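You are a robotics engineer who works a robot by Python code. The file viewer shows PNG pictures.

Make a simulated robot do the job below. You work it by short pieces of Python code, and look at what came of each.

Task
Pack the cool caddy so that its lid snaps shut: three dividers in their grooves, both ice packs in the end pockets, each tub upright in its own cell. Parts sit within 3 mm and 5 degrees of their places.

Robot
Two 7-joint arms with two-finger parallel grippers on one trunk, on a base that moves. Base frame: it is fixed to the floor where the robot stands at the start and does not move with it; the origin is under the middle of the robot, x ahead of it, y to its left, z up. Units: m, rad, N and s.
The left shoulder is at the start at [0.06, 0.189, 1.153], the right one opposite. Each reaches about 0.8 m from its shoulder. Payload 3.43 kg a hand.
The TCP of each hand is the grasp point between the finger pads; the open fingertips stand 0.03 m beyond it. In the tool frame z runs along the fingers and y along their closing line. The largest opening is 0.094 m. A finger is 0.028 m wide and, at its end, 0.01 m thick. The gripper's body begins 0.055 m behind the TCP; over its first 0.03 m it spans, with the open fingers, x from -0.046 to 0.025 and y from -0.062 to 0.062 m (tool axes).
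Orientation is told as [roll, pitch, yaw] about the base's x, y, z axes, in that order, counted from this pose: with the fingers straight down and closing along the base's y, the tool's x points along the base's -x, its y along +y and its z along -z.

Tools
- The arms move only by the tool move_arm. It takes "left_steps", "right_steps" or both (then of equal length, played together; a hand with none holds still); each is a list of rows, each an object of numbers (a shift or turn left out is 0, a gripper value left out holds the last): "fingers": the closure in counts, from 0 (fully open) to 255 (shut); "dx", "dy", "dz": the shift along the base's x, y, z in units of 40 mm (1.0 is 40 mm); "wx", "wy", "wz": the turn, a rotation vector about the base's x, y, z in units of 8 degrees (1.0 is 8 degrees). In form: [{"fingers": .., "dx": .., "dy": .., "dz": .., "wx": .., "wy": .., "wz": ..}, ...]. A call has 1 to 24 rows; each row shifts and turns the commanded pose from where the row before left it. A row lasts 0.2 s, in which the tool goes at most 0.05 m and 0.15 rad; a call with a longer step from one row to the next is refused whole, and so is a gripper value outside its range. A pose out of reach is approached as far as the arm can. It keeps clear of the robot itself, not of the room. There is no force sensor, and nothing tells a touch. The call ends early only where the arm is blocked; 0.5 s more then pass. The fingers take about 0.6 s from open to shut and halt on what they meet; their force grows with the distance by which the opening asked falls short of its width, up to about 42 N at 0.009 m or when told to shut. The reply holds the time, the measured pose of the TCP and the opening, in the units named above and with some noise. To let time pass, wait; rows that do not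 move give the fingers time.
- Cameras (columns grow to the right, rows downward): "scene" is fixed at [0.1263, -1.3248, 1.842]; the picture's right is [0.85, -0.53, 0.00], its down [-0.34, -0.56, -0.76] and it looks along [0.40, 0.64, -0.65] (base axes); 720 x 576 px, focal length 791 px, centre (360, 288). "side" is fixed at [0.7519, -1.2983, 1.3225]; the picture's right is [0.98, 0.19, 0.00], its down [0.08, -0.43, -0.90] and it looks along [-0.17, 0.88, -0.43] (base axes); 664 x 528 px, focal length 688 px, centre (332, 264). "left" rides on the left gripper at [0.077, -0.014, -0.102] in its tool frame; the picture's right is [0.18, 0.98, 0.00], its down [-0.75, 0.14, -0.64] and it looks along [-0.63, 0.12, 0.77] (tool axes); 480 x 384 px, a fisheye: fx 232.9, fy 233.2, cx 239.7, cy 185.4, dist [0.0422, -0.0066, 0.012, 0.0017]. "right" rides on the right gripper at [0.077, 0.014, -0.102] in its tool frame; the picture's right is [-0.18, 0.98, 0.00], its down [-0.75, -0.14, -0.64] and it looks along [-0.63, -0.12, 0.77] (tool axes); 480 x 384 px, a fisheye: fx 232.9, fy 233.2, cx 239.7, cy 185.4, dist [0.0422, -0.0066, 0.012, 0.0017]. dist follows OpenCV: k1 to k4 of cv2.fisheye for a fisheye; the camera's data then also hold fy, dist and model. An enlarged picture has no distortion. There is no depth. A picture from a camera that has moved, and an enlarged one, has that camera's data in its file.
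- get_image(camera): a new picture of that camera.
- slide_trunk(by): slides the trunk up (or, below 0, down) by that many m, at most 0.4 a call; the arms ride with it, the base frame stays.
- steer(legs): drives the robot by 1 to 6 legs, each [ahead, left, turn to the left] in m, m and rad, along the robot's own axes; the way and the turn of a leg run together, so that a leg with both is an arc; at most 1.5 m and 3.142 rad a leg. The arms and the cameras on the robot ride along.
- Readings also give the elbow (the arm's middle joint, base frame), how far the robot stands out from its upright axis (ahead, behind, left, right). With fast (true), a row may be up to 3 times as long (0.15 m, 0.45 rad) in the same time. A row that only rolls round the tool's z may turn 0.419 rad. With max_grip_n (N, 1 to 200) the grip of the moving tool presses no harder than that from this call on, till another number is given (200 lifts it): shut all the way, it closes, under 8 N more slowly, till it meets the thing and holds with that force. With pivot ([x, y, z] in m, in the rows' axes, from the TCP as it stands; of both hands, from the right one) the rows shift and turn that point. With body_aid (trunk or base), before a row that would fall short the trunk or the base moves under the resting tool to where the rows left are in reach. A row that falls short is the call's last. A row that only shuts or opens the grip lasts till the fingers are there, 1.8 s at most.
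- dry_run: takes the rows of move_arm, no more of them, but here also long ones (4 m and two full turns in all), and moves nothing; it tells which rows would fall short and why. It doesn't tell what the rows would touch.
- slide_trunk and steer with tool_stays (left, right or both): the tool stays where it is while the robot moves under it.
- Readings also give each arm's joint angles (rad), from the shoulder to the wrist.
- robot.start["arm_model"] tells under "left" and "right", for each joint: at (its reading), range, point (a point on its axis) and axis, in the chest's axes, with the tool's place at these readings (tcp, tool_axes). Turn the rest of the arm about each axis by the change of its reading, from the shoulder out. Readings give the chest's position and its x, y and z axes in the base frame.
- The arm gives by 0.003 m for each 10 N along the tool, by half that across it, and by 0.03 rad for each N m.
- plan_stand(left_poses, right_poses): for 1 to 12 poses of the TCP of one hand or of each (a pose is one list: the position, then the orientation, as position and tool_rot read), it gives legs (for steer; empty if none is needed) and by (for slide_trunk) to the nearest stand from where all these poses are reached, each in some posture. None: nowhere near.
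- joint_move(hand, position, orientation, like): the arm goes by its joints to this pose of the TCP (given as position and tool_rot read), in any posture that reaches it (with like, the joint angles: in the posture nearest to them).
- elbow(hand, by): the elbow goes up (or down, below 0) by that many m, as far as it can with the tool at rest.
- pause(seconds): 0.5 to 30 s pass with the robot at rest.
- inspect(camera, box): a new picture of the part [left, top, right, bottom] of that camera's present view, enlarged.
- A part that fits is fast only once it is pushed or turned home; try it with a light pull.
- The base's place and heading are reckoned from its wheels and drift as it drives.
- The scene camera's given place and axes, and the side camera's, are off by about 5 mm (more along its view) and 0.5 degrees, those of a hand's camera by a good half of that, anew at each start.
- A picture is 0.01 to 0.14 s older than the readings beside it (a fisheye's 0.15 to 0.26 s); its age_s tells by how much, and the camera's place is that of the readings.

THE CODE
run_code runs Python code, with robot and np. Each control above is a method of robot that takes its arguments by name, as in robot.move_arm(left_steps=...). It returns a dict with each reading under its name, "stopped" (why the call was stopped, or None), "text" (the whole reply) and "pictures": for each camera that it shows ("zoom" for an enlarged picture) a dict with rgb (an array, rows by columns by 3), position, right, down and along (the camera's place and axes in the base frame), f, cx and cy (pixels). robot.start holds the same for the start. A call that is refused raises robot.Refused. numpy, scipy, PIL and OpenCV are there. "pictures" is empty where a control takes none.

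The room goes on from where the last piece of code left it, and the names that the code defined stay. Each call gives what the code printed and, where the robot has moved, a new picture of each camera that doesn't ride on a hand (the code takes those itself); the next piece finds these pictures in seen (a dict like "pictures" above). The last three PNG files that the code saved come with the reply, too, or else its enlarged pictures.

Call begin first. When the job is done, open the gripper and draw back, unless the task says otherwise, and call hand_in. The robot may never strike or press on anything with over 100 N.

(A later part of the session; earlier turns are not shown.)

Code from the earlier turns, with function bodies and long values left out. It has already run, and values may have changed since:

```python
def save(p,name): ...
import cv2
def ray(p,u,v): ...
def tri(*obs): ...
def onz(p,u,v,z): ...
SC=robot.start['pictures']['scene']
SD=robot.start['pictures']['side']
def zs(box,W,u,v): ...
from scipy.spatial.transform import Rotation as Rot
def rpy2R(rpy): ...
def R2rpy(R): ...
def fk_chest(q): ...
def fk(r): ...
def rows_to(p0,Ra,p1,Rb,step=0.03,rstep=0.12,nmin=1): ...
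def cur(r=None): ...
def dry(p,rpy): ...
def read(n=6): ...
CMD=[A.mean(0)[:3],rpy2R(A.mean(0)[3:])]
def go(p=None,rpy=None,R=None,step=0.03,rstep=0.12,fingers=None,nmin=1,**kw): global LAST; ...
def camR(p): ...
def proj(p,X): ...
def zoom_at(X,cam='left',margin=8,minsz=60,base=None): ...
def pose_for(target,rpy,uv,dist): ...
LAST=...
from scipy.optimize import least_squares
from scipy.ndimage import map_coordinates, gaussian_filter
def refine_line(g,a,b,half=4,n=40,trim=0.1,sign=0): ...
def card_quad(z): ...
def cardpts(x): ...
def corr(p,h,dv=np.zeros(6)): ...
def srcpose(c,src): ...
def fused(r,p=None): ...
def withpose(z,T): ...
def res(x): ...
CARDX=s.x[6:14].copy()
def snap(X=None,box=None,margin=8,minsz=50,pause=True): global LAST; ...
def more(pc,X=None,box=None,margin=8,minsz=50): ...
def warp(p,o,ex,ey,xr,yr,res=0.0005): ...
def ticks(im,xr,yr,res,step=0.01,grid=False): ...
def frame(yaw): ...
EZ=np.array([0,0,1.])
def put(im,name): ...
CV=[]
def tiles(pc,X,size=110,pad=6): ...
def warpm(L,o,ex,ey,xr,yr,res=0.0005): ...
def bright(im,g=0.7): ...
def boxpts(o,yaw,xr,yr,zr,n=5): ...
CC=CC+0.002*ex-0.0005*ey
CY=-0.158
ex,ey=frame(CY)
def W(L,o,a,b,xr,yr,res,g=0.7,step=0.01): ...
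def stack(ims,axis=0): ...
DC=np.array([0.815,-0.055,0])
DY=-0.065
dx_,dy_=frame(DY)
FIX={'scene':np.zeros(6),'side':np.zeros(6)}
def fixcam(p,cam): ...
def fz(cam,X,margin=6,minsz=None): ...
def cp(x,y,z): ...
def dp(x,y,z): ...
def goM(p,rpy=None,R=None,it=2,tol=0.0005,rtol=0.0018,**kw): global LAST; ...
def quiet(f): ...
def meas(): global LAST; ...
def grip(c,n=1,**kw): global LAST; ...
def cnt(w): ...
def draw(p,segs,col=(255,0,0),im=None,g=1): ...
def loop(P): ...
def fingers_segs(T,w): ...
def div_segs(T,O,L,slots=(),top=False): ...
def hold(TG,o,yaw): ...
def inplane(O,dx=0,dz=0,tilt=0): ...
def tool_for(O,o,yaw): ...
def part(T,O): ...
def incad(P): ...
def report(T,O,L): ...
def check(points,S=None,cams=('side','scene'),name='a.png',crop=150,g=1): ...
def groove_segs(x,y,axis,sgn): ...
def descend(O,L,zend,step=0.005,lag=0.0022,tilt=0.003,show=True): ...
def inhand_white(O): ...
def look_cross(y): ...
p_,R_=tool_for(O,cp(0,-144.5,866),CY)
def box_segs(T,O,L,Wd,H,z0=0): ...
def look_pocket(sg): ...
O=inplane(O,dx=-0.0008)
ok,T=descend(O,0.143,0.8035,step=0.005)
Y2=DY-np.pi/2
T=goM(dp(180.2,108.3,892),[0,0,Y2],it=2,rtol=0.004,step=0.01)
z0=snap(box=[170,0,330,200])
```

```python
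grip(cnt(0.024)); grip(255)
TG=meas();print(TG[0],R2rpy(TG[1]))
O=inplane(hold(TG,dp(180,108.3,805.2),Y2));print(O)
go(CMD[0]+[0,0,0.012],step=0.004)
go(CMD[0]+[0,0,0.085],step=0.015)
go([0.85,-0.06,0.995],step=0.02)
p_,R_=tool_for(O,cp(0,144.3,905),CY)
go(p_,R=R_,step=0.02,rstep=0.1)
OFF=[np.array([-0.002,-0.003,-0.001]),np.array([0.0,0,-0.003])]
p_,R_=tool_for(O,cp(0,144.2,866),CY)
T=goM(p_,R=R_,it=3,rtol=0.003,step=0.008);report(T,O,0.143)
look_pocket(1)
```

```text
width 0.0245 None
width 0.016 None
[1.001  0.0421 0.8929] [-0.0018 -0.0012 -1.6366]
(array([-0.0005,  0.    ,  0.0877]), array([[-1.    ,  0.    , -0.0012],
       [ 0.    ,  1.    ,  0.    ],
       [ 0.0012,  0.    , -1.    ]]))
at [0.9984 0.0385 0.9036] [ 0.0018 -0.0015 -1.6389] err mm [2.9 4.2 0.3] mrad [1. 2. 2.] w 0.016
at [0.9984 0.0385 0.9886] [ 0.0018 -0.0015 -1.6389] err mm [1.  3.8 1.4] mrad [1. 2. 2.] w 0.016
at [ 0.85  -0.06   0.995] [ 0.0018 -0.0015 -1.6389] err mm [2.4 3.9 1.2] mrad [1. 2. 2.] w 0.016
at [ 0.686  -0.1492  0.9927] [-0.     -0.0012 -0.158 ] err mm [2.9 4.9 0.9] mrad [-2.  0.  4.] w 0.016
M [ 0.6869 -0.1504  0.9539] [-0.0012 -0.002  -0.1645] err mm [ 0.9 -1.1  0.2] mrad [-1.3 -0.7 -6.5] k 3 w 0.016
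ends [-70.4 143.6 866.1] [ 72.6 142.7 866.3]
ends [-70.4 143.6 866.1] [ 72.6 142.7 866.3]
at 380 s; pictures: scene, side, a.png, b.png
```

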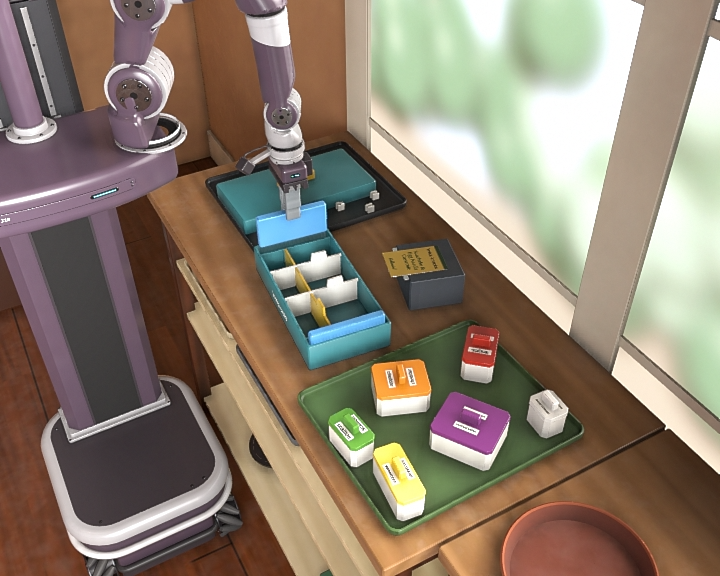

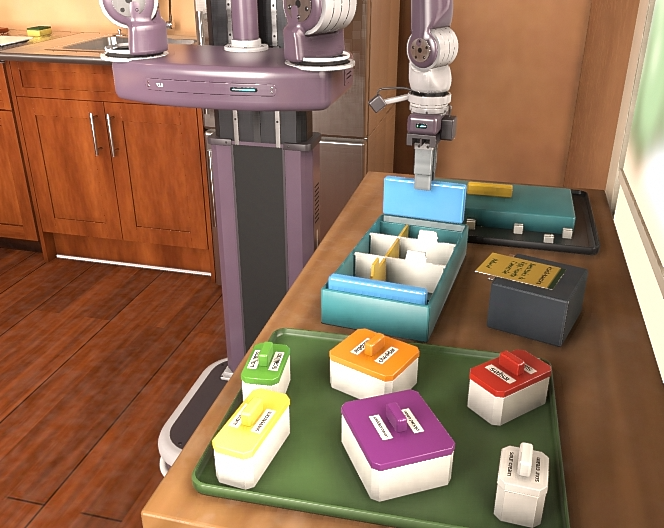

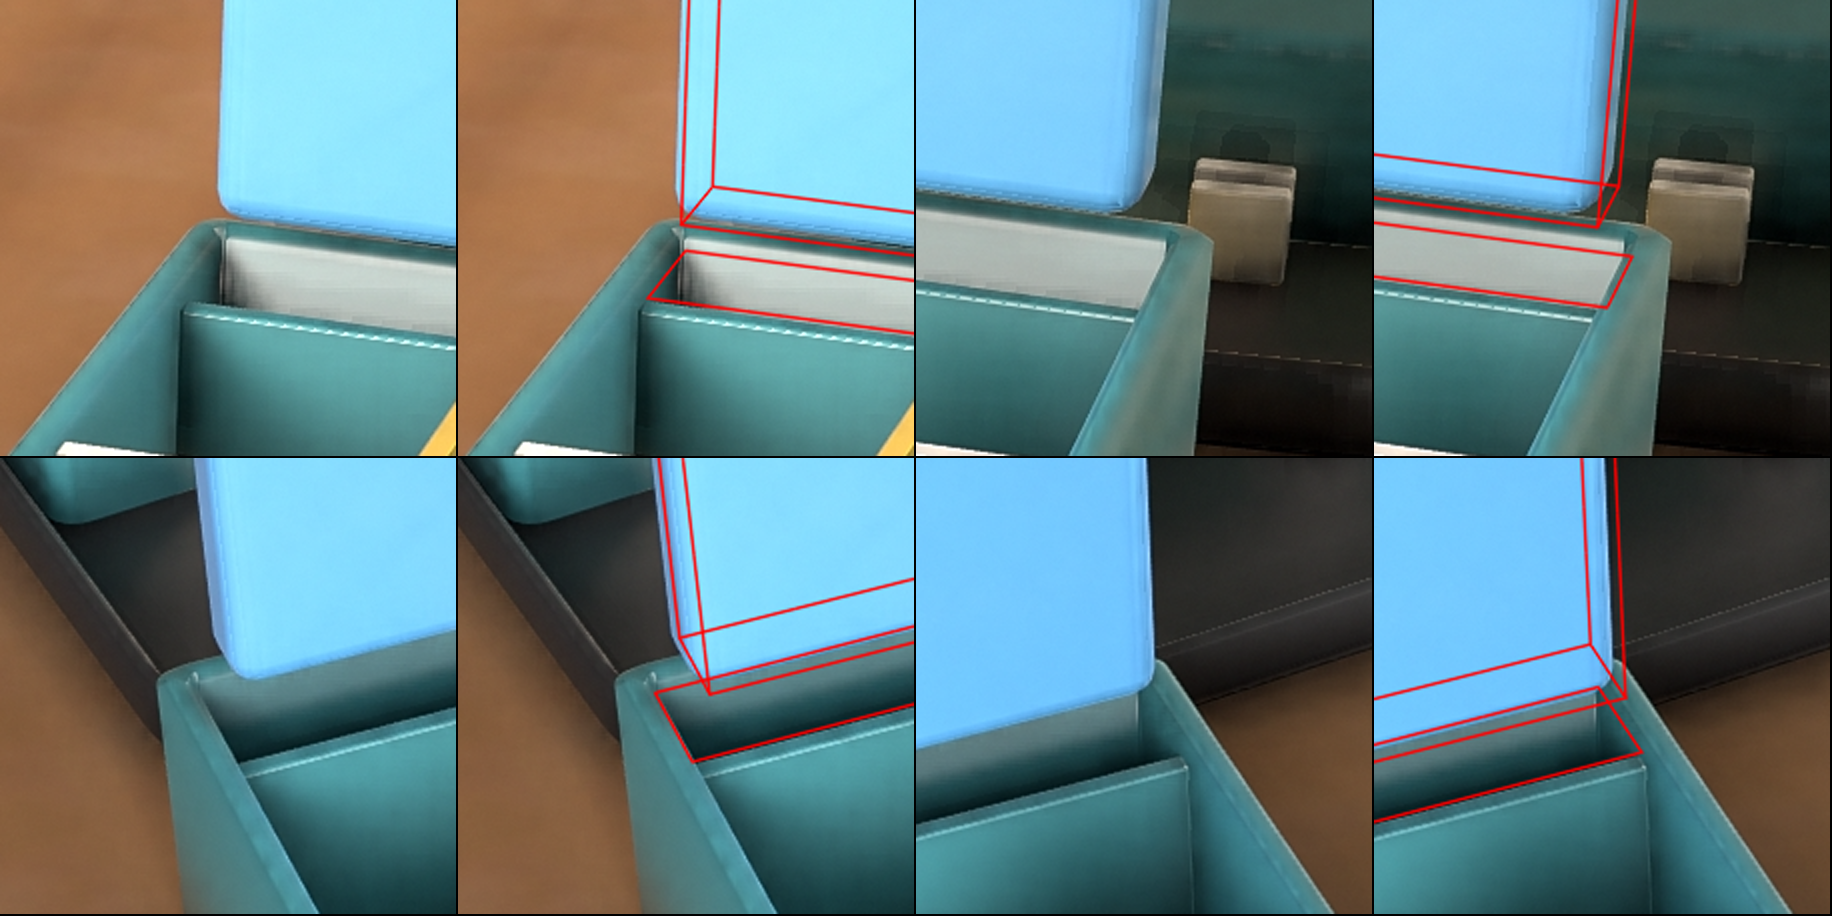

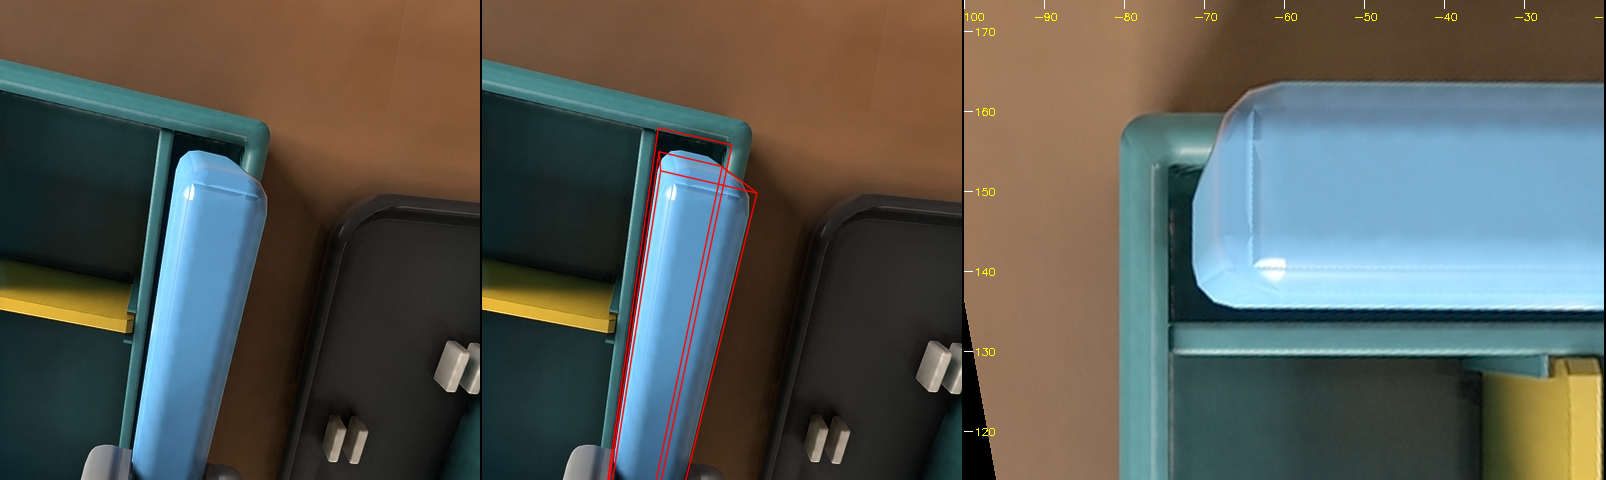

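```python
O=inplane(O,dx=-0.0009)
quiet(lambda:go(CMD[0]+ey*0.0007,R=Rot.from_rotvec([0,0,0.002]).as_matrix()@CMD[1]))
ok,T=descend(O,0.143,0.8035,step=0.005);print(ok)
look_pocket(1)
```

```text
part [ -0.1 144.5 861.3] lag -0.3 tilt 0.1 mm, 1 mrad, yaw -6.6 mrad
part [ -0.7 144.1 856.3] lag -0.3 tilt -0.0 mm, 0 mrad, yaw -6.2 mrad
part [ -1.5 144.2 850.3] lag -1.3 tilt -0.1 mm, 0 mrad, yaw -5.8 mrad
part [ -0.9 143.7 845.7] lag -0.9 tilt -0.1 mm, 1 mrad, yaw -6.8 mrad
part [ -0.5 143.7 841.1] lag -0.5 tilt 0.1 mm, -0 mrad, yaw -5.5 mrad
part [ -1.2 143.6 835.7] lag -0.9 tilt -0.1 mm, 1 mrad, yaw -6.4 mrad
part [ -1.  144.3 830.4] lag -1.1 tilt -0.0 mm, 0 mrad, yaw -6.1 mrad
part [ -1.3 143.8 825.3] lag -1.3 tilt -0.0 mm, 1 mrad, yaw -7.3 mrad
part [ -1.  144.  821.1] lag -0.5 tilt -0.1 mm, 1 mrad, yaw -6.1 mrad
part [  0.1 143.  815.1] lag -1.5 tilt 0.1 mm, -0 mrad, yaw -5.6 mrad
part [ -1.3 142.5 810.7] lag -0.9 tilt -0.0 mm, 0 mrad, yaw -7.0 mrad
part [ -2.  144.  806.2] lag -0.4 tilt 0.1 mm, 1 mrad, yaw -6.5 mrad
part [ -1.5 143.9 806. ] lag 2.5 tilt 0.3 mm, 0 mrad, yaw -6.4 mrad
False
ends [-73.  144.4 805.8] [ 70.  143.6 806.2]
at 401 s; pictures: scene, side, a.png, b.png
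```

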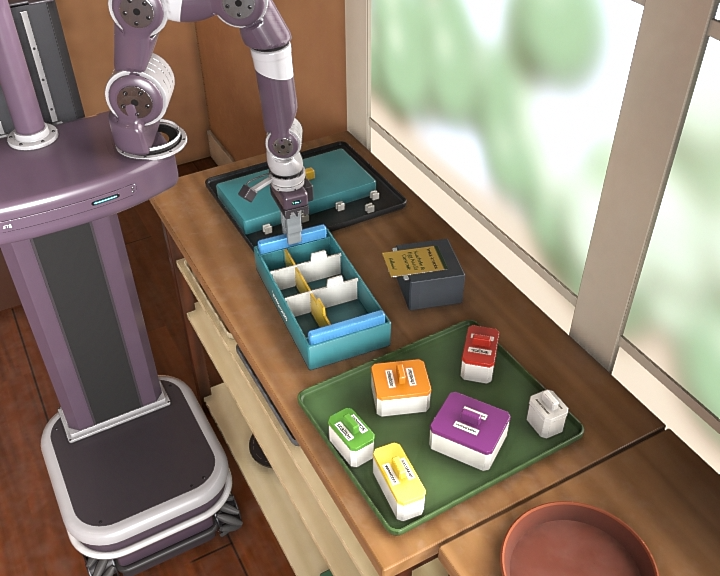

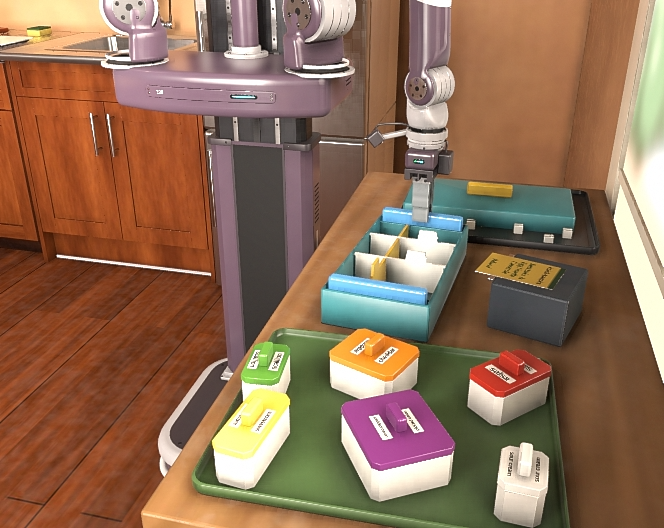

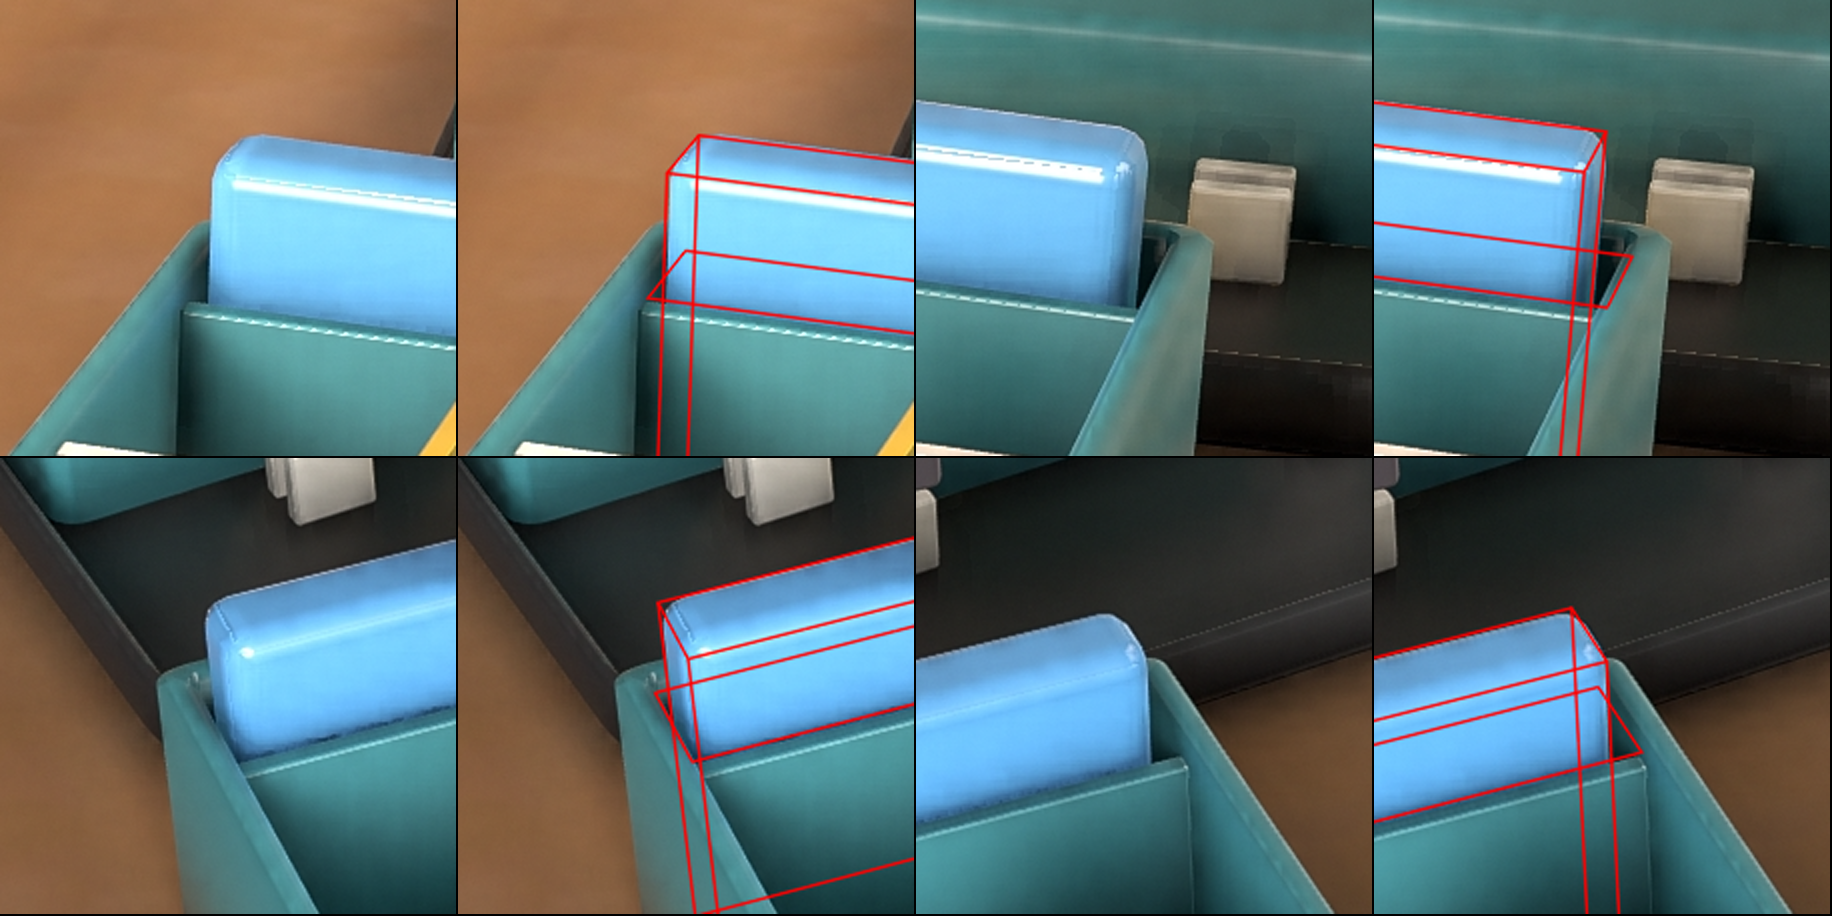

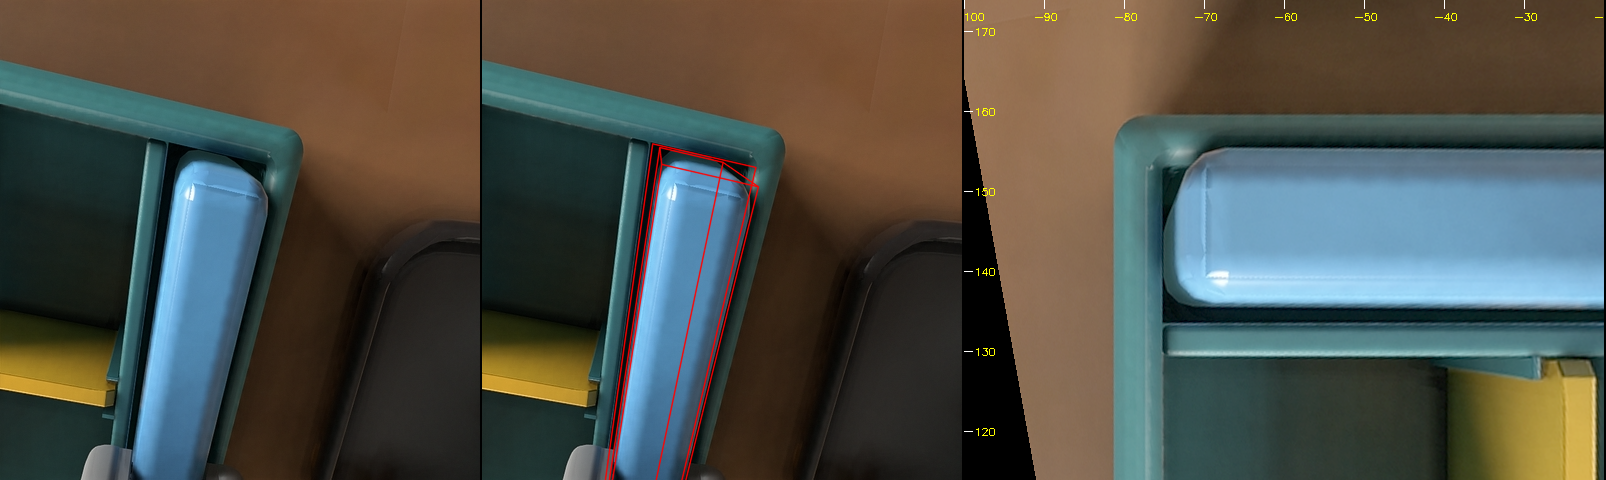

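```python
quiet(lambda:go(CMD[0]+[0,0,0.005],step=0.0025))
quiet(lambda:go(CMD[0]+ex*0.0014,step=0.001));T=meas();report(T,O,0.143)
quiet(lambda:go(CMD[0]+[0,0,-0.0038],step=0.002));T=meas();report(T,O,0.143)
grip(cnt(0.024));grip(cnt(0.036))
go(CMD[0]+[0,0,0.03],step=0.01);go(CMD[0]+[0,0,0.07])
go([0.66,-0.29,1.0],[0,0,CY]);grip(0)
pc=snap();REF=tiles(pc,boxpts(CC,CY,(-.085,.085),(-.165,.165),(0.8,0.86)))
put(W(REF,cp(0,0,855),ey,-ex,(-.17,.17),(-.09,.09),0.00025),'a.png')
print(LAST['text'])
S_,D_=fixcam(SC,'scene'),fixcam(SD,'side')
TUB={}
for n,a,b in [('orange',(401,366),(374,339)),('red',(481,338),(514,356)),('purple',(471,414),(397,410)),('white',(551,398),(526,451)),('green',(351,420),(266,348)),('yellow',(399,464),(252,407))]:
    TUB[n]=tri((S_,*a),(D_,*b))[0];print(n,TUB[n])
print([onz(S_,*uv,0.8) for uv in [(146,187),(385,575)]])
CELL={'purple':(26.7,-75.1),'orange':(26.7,25.2),'red':(26.7,100.3),'yellow':(-50.1,-75.1),'green':(-50.1,25.2),'white':(-50.1,100.3)}
for n in CELL: print(n,cp(*CELL[n],805))
for sh in [(0.45,-0.36),(0.45,-0.40),(0.44,-0.43),(0.43,-0.46)]:
    print(sh,[(n,round(np.hypot(*(P[:2]-sh)),3),round(np.arctan2(*(P[:2]-sh)[::-1]),2)) for n,P in list(TUB.items())+[('c'+n,cp(*CELL[n],805)) for n in CELL]])
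```

```text
ends [-72.1 144.4 807.3] [ 70.9 143.4 807.2]
ends [-71.3 143.3 805.6] [ 71.7 142.4 805.8]
width 0.0244 None
width 0.036 None
at [ 0.683  -0.1542  0.9221] [ 0.0021 -0.0013 -0.1647] err mm [ 3.5  6.5 -0.7] mrad [1. 5. 2.] w 0.036
at [ 0.683  -0.1542  0.9921] [ 0.0021 -0.0013 -0.1647] err mm [ 3.7  4.7 -1.9] mrad [1. 7. 2.] w 0.036
at [ 0.66 -0.29  1.  ] [ 0.     0.    -0.158] err mm [4.1 4.3 0. ] mrad [-0.  6.  4.] w 0.036
width 0.0941 None
time: 411.0
left_position: [0.6622, -0.2858, 0.9981]
left_tool_rot: [0.001, 0.006, -0.154]
left_gripper_width: 0.0941
left_joint angles: [0.681, 0.147, 0.805, 1.721, 0.009, 0.473, 0.785]
left_elbow: [0.5776, -0.1618, 1.4312]
right_position: [-0.2222, -0.1639, 1.1112]
right_tool_rot: [-0.001, 0.0, -1.627]
right_gripper_width: 0.094
right_joint angles: [1.045, 0.239, 0.258, 1.873, 0.0, 0.771, -1.045]
right_elbow: [-0.0302, -0.0686, 1.4886]
trunk travel left (down, up): [-0.782, 0.208]
robot x, y, heading: [0.289, 0.051, -1.624]
stands out: [0.377, 0.259, 0.447, 0.56]
chest position: [0.2882, 0.048, 1.208]
chest axes: [[-0.0561, -0.9984, -0.0007], [0.9984, -0.0561, 0.0003], [-0.0003, -0.0007, 1.0]]
orange [ 0.6586 -0.5783  0.8744]
red [ 0.8234 -0.5886  0.8705]
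purple [ 0.6987 -0.7175  0.872 ]
white [ 0.8268 -0.7617  0.8749]
green [ 0.5311 -0.6267  0.8724]
yellow [ 0.5473 -0.7368  0.8704]
[array([0.5258, 0.2972, 0.8   ]), array([ 0.4538, -0.8414,  0.8   ])]
purple [ 0.6785 -0.3702  0.805 ]
orange [ 0.6942 -0.2711  0.805 ]
red [ 0.7061 -0.1969  0.805 ]
yellow [ 0.6026 -0.3581  0.805 ]
green [ 0.6184 -0.259   0.805 ]
white [ 0.6302 -0.1849  0.805 ]
(0.45, -0.36) [('orange', np.float64(0.302), np.float64(-0.81)), ('red', np.float64(0.438), np.float64(-0.55)), ('purple', np.float64(0.435), np.float64(-0.96)), ('white', np.float64(0.551), np.float64(-0.82)), ('green', np.float64(0.279), np.float64(-1.28)), ('yellow', np.float64(0.389), np.float64(-1.32)), ('cpurple', np.float64(0.229), np.float64(-0.04)), ('corange', np.float64(0.26), np.float64(0.35)), ('cred', np.float64(0.304), np.float64(0.57)), ('cyellow', np.float64(0.153), np.float64(0.01)), ('cgreen', np.float64(0.196), np.float64(0.54)), ('cwhite', np.float64(0.251), np.float64(0.77))]
(0.45, -0.4) [('orange', np.float64(0.274), np.float64(-0.71)), ('red', np.float64(0.418), np.float64(-0.47)), ('purple', np.float64(0.403), np.float64(-0.91)), ('white', np.float64(0.522), np.float64(-0.76)), ('green', np.float64(0.241), np.float64(-1.23)), ('yellow', np.float64(0.351), np.float64(-1.29)), ('cpurple', np.float64(0.23), np.float64(0.13)), ('corange', np.float64(0.276), np.float64(0.49)), ('cred', np.float64(0.327), np.float64(0.67)), ('cyellow', np.float64(0.158), np.float64(0.27)), ('cgreen', np.float64(0.22), np.float64(0.7)), ('cwhite', np.float64(0.281), np.float64(0.87))]
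(0.44, -0.43) [('orange', np.float64(0.264), np.float64(-0.6)), ('red', np.float64(0.415), np.float64(-0.39)), ('purple', np.float64(0.387), np.float64(-0.84)), ('white', np.float64(0.51), np.float64(-0.71)), ('green', np.float64(0.217), np.float64(-1.14)), ('yellow', np.float64(0.325), np.float64(-1.23)), ('cpurple', np.float64(0.246), np.float64(0.25)), ('corange', np.float64(0.3), np.float64(0.56)), ('cred', np.float64(0.354), np.float64(0.72)), ('cyellow', np.float64(0.178), np.float64(0.42)), ('cgreen', np.float64(0.247), np.float64(0.76)), ('cwhite', np.float64(0.31), np.float64(0.91))]
(0.43, -0.46) [('orange', np.float64(0.257), np.float64(-0.48)), ('red', np.float64(0.414), np.float64(-0.32)), ('purple', np.float64(0.372), np.float64(-0.76)), ('white', np.float64(0.499), np.float64(-0.65)), ('green', np.float64(0.195), np.float64(-1.03)), ('yellow', np.float64(0.301), np.float64(-1.17)), ('cpurple', np.float64(0.264), np.float64(0.35)), ('corange', np.float64(0.325), np.float64(0.62)), ('cred', np.float64(0.381), np.float64(0.76)), ('cyellow', np.float64(0.2), np.float64(0.53)), ('cgreen', np.float64(0.275), np.float64(0.82)), ('cwhite', np.float64(0.34), np.float64(0.94))]
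at 411 s; pictures: scene, side, a.png
```

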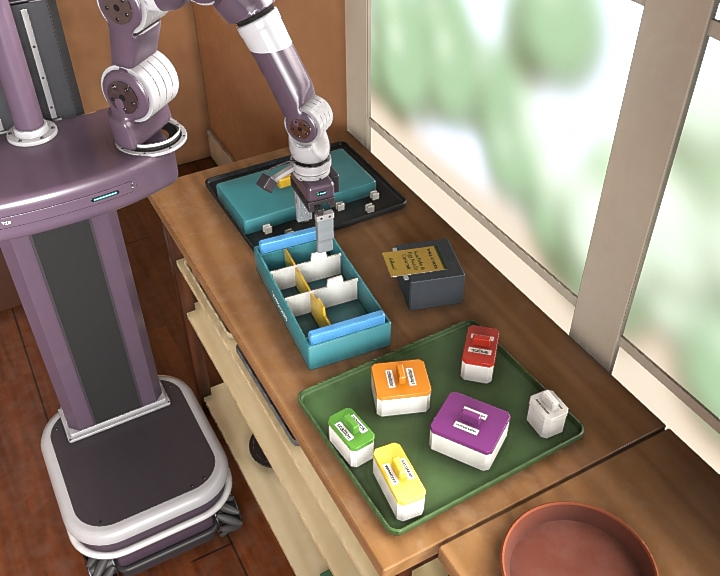

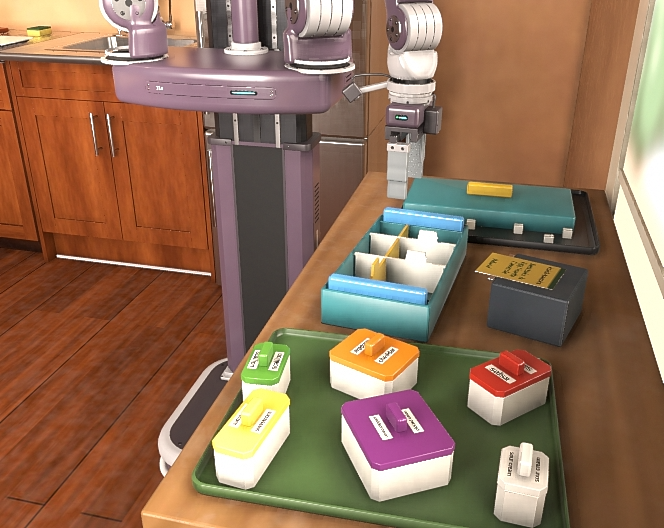

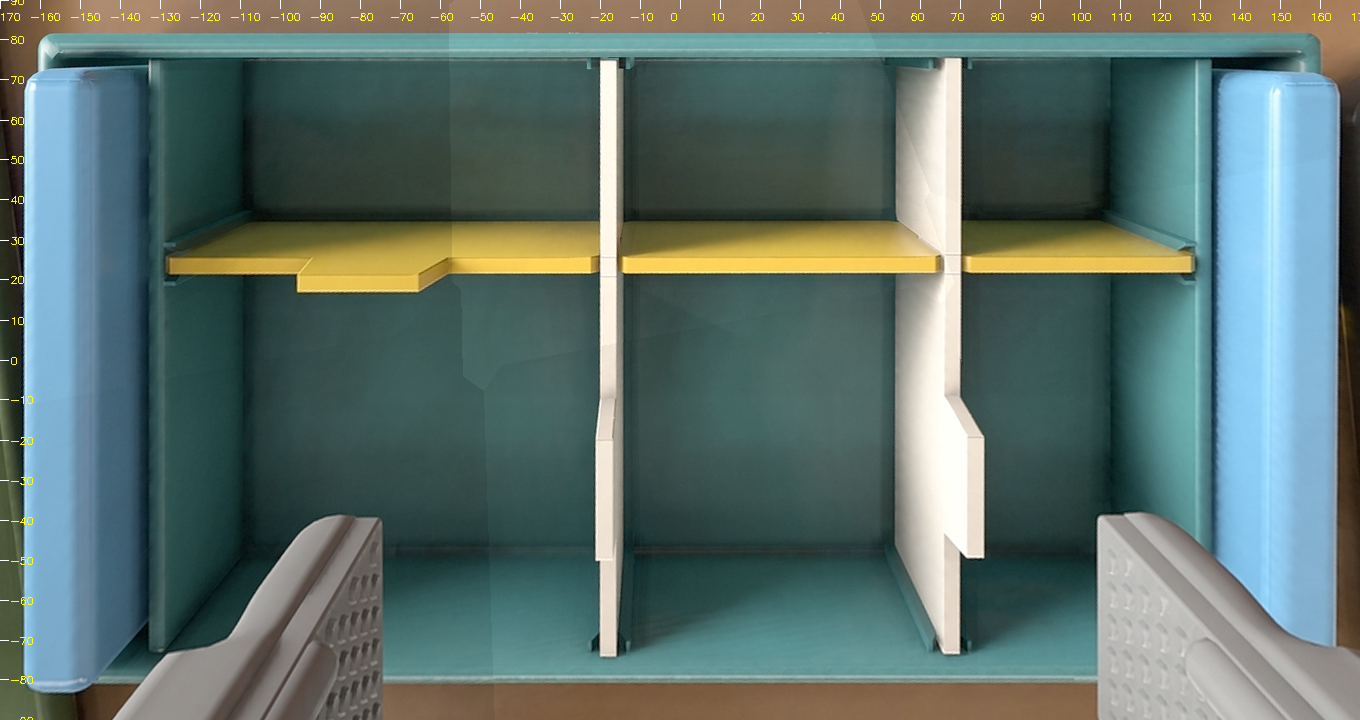

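```python
print('floor box',onz(CV[2]['raw'],65,185,0.1))
go([0.64,-0.29,1.03],[0,0,-1.0])
r=robot.steer(legs=[[0,-0.062,0],[0.525,0,0]]);print(r['stopped'],r['robot x, y, heading'])
r=robot.steer(legs=[[0,0,0.36]]);print(r['text']);LAST=r
CMD[0],CMD[1]=cur(r)
```

```text
floor box [-0.4755 -1.178   0.1   ]
at [ 0.64 -0.29  1.03] [ 0.  0. -1.] err mm [ 2.8  4.6 -0.4] mrad [-2. -1.  0.] w 0.0941
None [0.1945, -0.4778, -1.632]
time: 418.8
left_position: [0.646, -0.6598, 1.0306]
left_tool_rot: [0.0, 0.004, -0.636]
left_gripper_width: 0.0941
left_joint angles: [0.628, 0.049, 0.768, 1.798, 0.0, 0.531, 0.002]
left_elbow: [0.5149, -0.5615, 1.4497]
right_position: [-0.2059, -0.8506, 1.1098]
right_tool_rot: [-0.001, 0.001, -1.266]
right_gripper_width: 0.094
right_joint angles: [1.045, 0.239, 0.258, 1.873, 0.0, 0.771, -1.045]
right_elbow: [-0.0635, -0.6921, 1.486]
trunk travel left (down, up): [-0.781, 0.209]
robot x, y, heading: [0.1974, -0.4724, -1.269]
stands out: [0.369, 0.239, 0.431, 0.561]
chest position: [0.1976, -0.4741, 1.2086]
chest axes: [[0.3003, -0.9538, -0.0006], [0.9538, 0.3003, 0.0006], [-0.0004, -0.0008, 1.0]]
at 419 s; pictures: scene, side
```

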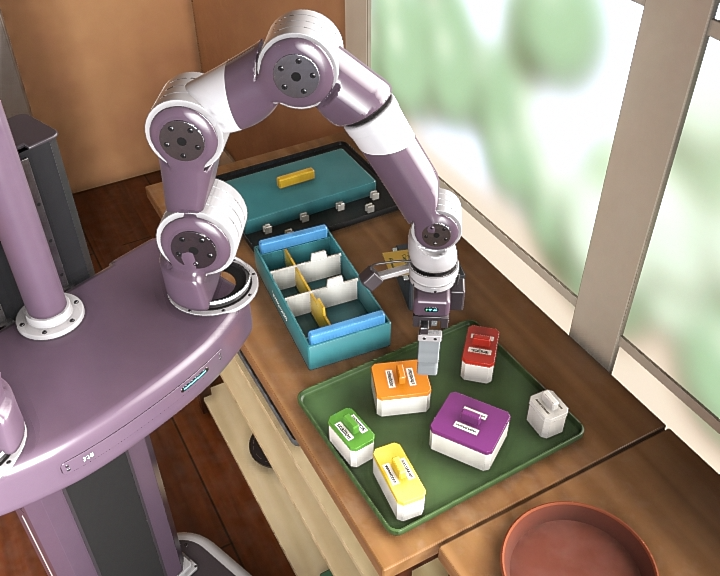

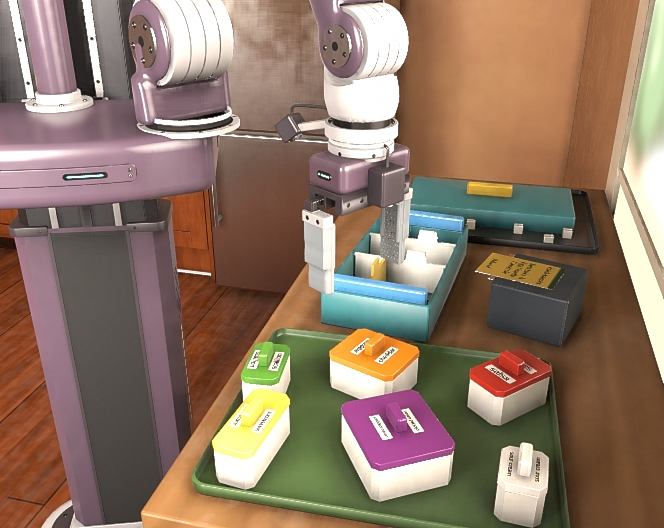

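```python
CP=cardpts(CARDX);cs=CP.copy()
def card_views(plan):
    out=[]
    for rpy,uv,d in plan:
        q=pose_for(CP.mean(0),rpy,uv,d);t=dry(q,rpy)
        if 'every row' not in t: print('skip',rpy,t[:150]); continue
        quiet(lambda:go(q,rpy));z=snap(X=CP,margin=22);z['q']=card_quad(z);out.append(z)
    return out
def rigid(x,c):
    R=Rot.from_rotvec([0,0,x[3]]).as_matrix();return R,np.array(c)-R@np.array(c)+x[:3]
def fit_card(V):
    def res(x):
        R,t=rigid(x[:4],CP.mean(0));P=CP@R.T+t;out=[]
        for i,z in enumerate(V):
            dv=x[4+6*i:10+6*i];out+=list(((proj(corr(z,np.zeros(6),dv),P)-z['q'])/0.2).ravel())+list(dv[:3]/0.0003)+list(dv[3:]/0.0008)
        return np.array(out)
    s=least_squares(res,np.zeros(4+6*len(V)),x_scale=0.001);print('shift',s.x[:4]*1000,'cost',s.cost,'dv',s.x[4:].reshape(-1,6).std(0)*1000);return s.x[:4]
V=card_views([([0,0,-1.2],(240,90),0.24),([0,0,-2.2],(240,80),0.24),([0,0,-0.2],(240,90),0.24),([0,0,0.7],(240,90),0.24),([0,0,1.6],(240,90),0.24)])
x=fit_card(V)
put(stack([cv2.resize(z['rgb'],(300,300)) for z in V],1),'b.png')
GT=[np.eye(3),np.zeros(3)]
def fixcam(p,cam):
    q=corr(p,FIX[cam]);q['position']=GT[0]@q['position']+GT[1]
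    for k in ['right','down','along']: q[k]=GT[0]@q[k]
    return q
def apply_shift(R,t):
    global CC,CY,DC,DY,CP,cs,ex,ey,dx_,dy_,ZS
    d=Rot.from_matrix(R).as_rotvec()[2];tt=np.array([t[0],t[1],0])
    CC=R@CC+tt;DC=R@DC+tt;CY+=d;DY+=d;CP=CP@R.T+tt;cs=CP.copy()
    for n in TUB: TUB[n]=R@TUB[n]+tt
    GT[0]=R@GT[0];GT[1]=R@GT[1]+tt
    ex,ey=frame(CY);dx_,dy_=frame(DY)
apply_shift(*rigid(x,CP.mean(0)))
go([0.66,-0.29,1.0],[0,0,CY])
pc=snap();L=tiles(pc,boxpts(CC,CY,(-.085,.085),(-.165,.165),(0.8,0.86)))
put(W(L,cp(0,0,855),ey,-ex,(-.17,.17),(-.09,.09),0.00025),'a.png');print(CC,CY)
```

```text
shift [-0.6376  1.2188  0.2494 -0.142 ] cost 4.402829677497657 dv [0.1413 0.1004 0.1513 0.187  0.2173 0.4646]
at [ 0.66 -0.29  1.  ] [ 0.      0.     -0.1581] err mm [-0.9 -0.2 -1. ] mrad [ 3. -2.  0.] w 0.0941
[ 0.6633 -0.2906  0.    ] -0.15814204976148502
at 439 s; pictures: scene, side, b.png, a.png
```

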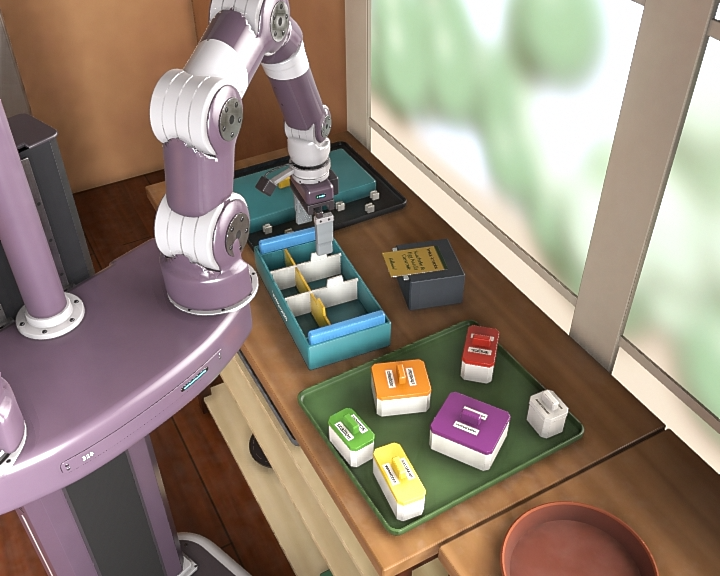

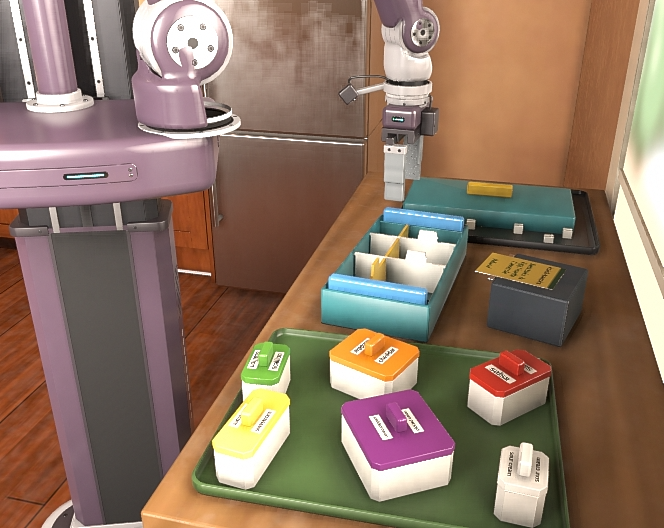

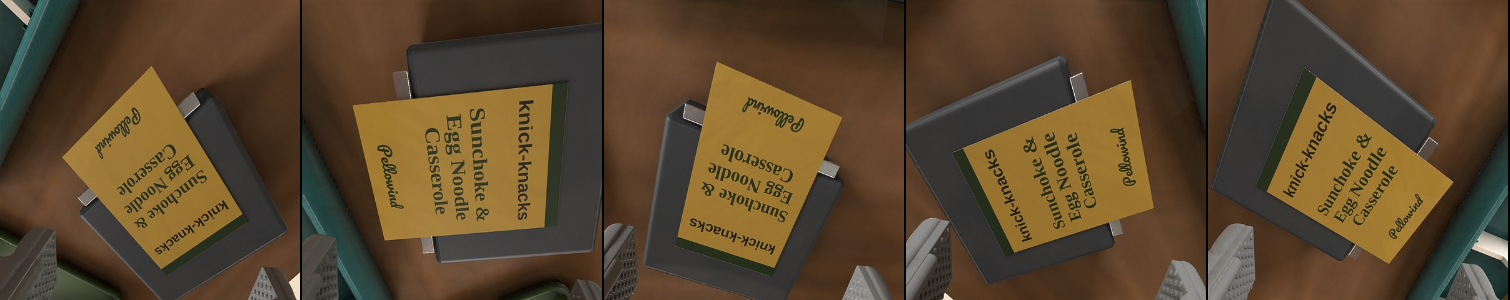

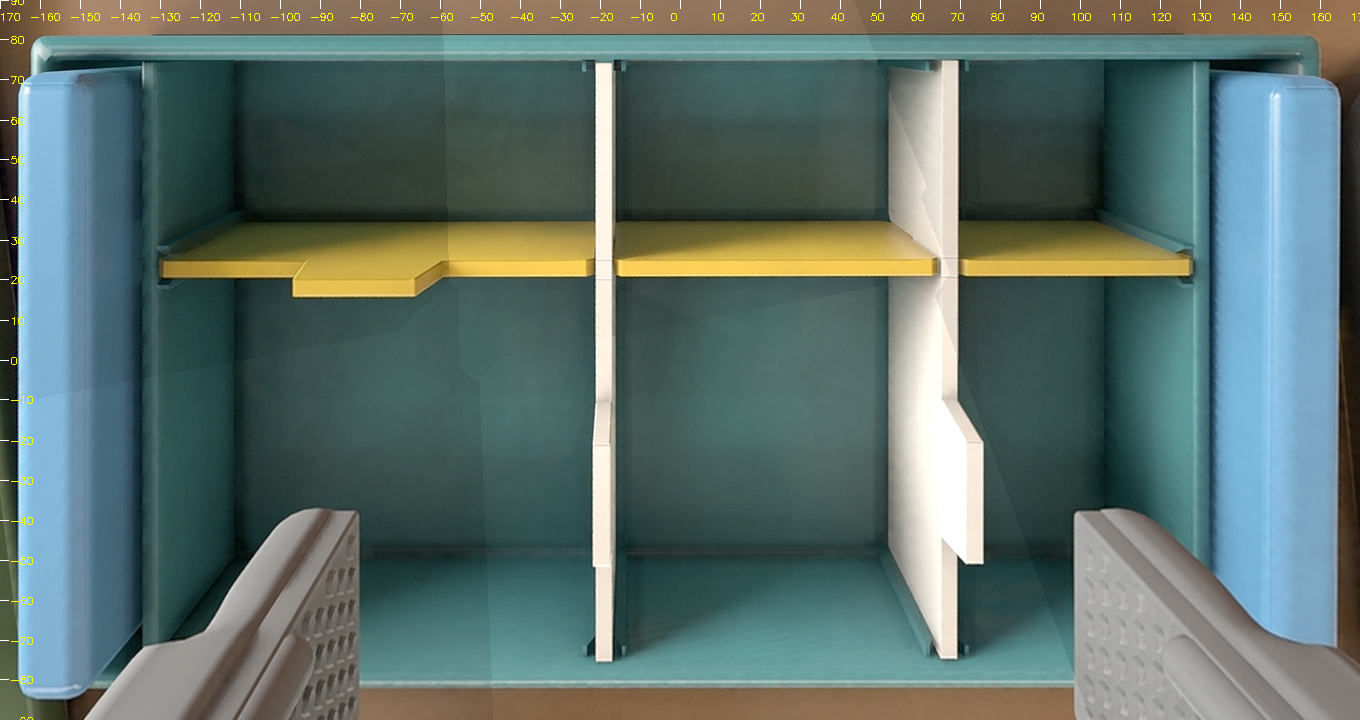

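```python
def edge_at(L,o,n,t,span=0.004,half=0.004,z=None,chan=None,sign=-1):
    """offset along n of the strongest edge near o (plane through o spanned by n,t)"""
    im=warpm(L,o,n,t,(-half,half),(-span,span),0.0001).astype(float)
    g=im[...,0] if chan is None else im@np.array(chan)
    v=gaussian_filter(g.mean(0),1.5);d=np.gradient(v)*sign;i=np.argmax(d)
    lo=max(0,i-6);w=np.maximum(d[lo:i+7]-0.5*d[i],0)
    return -half+0.0001*(0.5+lo+w@np.arange(len(w))/w.sum()),d[i]
def div_measure(L):
    c=incad(L[0]['position']);out={}
    s=np.sign(-23.4-c[0]);v=[]
    for y in (-115,-40,20,100):
        e,g=edge_at(L,cp(-23.4+2*s,y,855),ex*s,ey);v.append(-23.4+e*1000*s if g>2 else np.nan)
    out['Y']=v
    for y0 in (-18,68.3):
        s=np.sign(y0-c[1]);v=[]
        for x in (-60,-5,55):
            e,g=edge_at(L,cp(x,y0+2*s,855),ey*s,ex);v.append(y0+e*1000*s if g>2 else np.nan)
        out[y0]=v
    return np.r_[out['Y'],out[-18],out[68.3]]
print('old ref  ',end='');
_CC=CC.copy();CC=CC-np.r_[x[:2],0];print(div_measure(REF).round(1));CC=_CC
M=[div_measure(L)];print(M[0].round(1))
for q,rpy in [(cp(0,-40,1000),[0,0,CY-np.pi/2]),(cp(-20,20,990),[0,0,CY]),(cp(0,-10,1000),[0,0,CY+np.pi/2]),(cp(0,20,1000),[0,0,CY+np.pi])]:
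    t=dry(q,rpy)
    if 'every row' not in t: print(t); continue
    quiet(lambda:go(q,rpy));pc=snap();L=tiles(pc,boxpts(CC,CY,(-.07,.07),(-.125,.11),(0.855,)));M.append(div_measure(L));print(M[-1].round(1))
print(np.nanmedian(M,0).round(2))
```

```text
old ref  [-23.5 -23.6 -23.7 -23.9 -18.  -18.  -18.   68.3  68.1  67.9]
[-22.6 -22.8 -23.  -23.  -19.1 -19.1 -19.1  67.6  67.5  67.3]
code46:8: RuntimeWarning: invalid value encountered in scalar divide
  return -half+0.0001*(0.5+lo+w@np.arange(len(w))/w.sum()),d[i]
[-23.3 -23.5 -23.7   nan -18.4 -18.4 -18.4   nan  67.8  67.9]
[-22.8 -22.9 -23.  -23.  -19.3 -19.3 -19.4  67.3  67.1  66.9]
[-23.3 -23.4 -23.5 -23.8 -18.2 -18.2 -18.3  68.2  68.   67.9]
[-23.7 -23.8 -23.9 -24.  -19.1 -19.1 -19.2  67.4  67.3  67.3]
[-23.29 -23.43 -23.53 -23.4  -19.09 -19.07 -19.06  67.47  67.45  67.3 ]
at 455 s; pictures: scene, side, 1057_zoom.png, 1058_zoom.png, 1059_zoom.png
```

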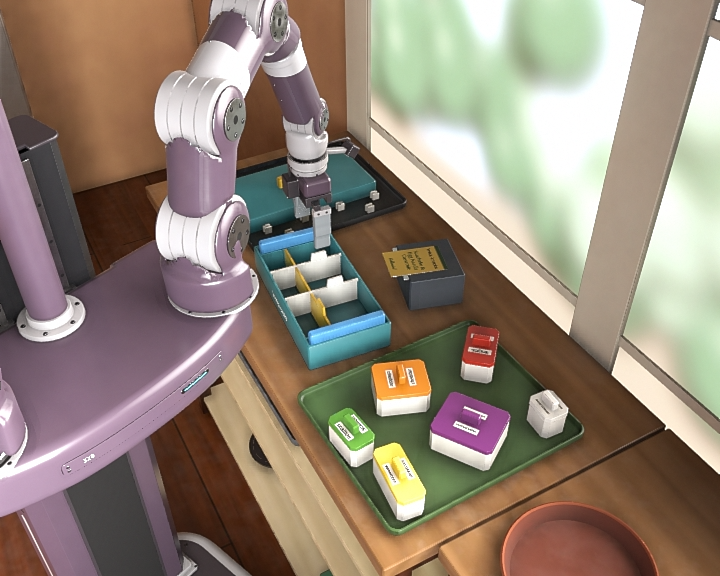

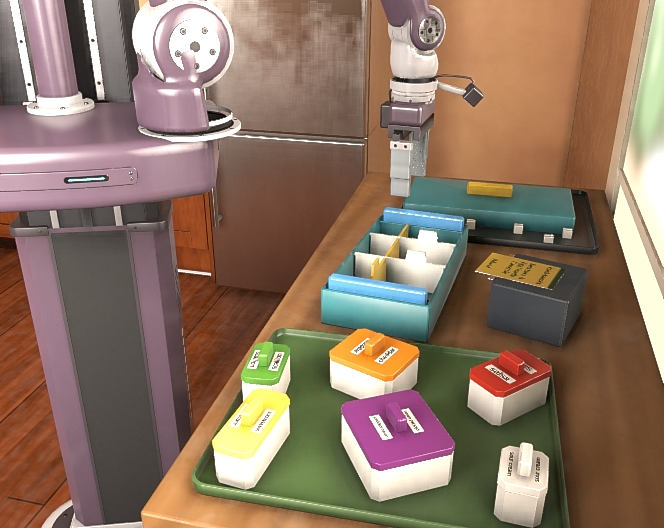

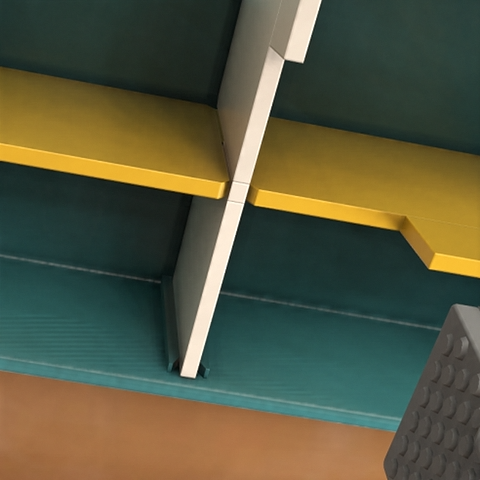

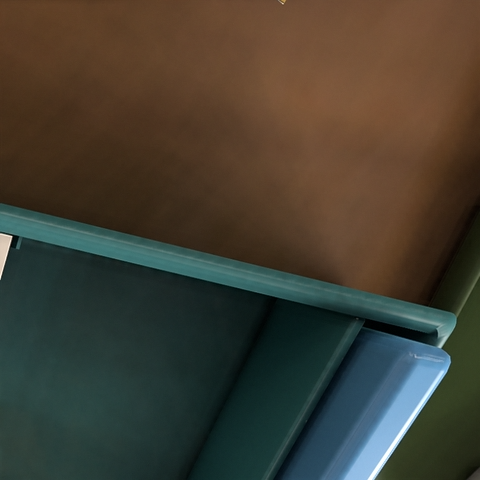

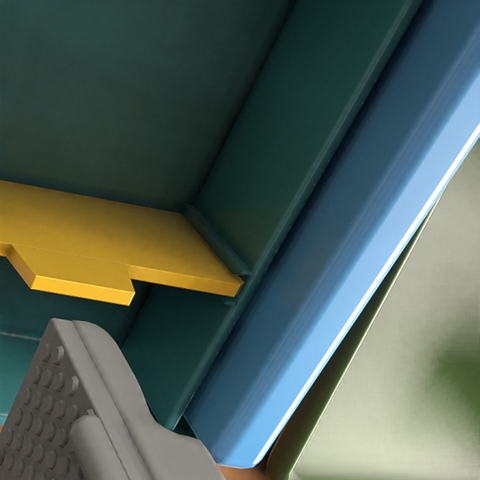

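```python
apply_shift(np.eye(3),-0.0007*ey)
CELL={'purple':(26.85,-75.05),'orange':(26.85,25.05),'red':(26.85,100.1),'yellow':(-50.15,-75.05),'green':(-50.15,25.05),'white':(-50.15,100.1)}
CSZ={'purple':(96.3,109.9),'orange':(96.3,82.3),'red':(96.3,59.8),'yellow':(49.7,109.9),'green':(49.7,82.3),'white':(49.7,59.8)}
go([0.68,-0.45,1.0],[0,0,1.2]);go([0.68,-0.55,0.99],[0,0,-0.3])
TV={n:[] for n in TUB}
def view_tub(n,yaw,dist=0.22,uv=(250,85)):
    q=pose_for(TUB[n],[0,0,yaw],uv,dist);t=dry(q,[0,0,yaw])
    if 'every row' not in t: print(n,yaw,t[:200]); return
    quiet(lambda:go(q,[0,0,yaw]));pc=snap()
    TV[n].append(tiles(pc,boxpts(TUB[n],0,(-.06,.06),(-.06,.06),(0.86,)),size=170))
for n in ['orange','red','white','purple','yellow','green']: view_tub(n,-0.3)
for n in ['green','yellow','purple','white','red','orange']: view_tub(n,-1.9)
put(stack([stack([W(TV[n][k],np.r_[TUB[n][:2],0.856],*frame(0),(-.08,.08),(-.08,.08),0.0003,g=1) for n in ns if len(TV[n])>k],1) for ns in [('orange','red','purple')] for k in (0,1)]),'a.png')
put(stack([stack([W(TV[n][k],np.r_[TUB[n][:2],0.856],*frame(0),(-.08,.08),(-.08,.08),0.0003,g=1) for n in ns if len(TV[n])>k],1) for ns in [('white','green','yellow')] for k in (0,1)]),'b.png')
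```

```text
at [ 0.68 -0.45  1.  ] [0.  0.  1.2] err mm [ 0.9 -0.6 -2.1] mrad [-1.  6. -2.] w 0.0941
at [ 0.68 -0.55  0.99] [ 0.   0.  -0.3] err mm [ 0.3  1.1 -3.6] mrad [ 3. -2.  0.] w 0.0941
at 489 s; pictures: scene, side, a.png, b.png
```

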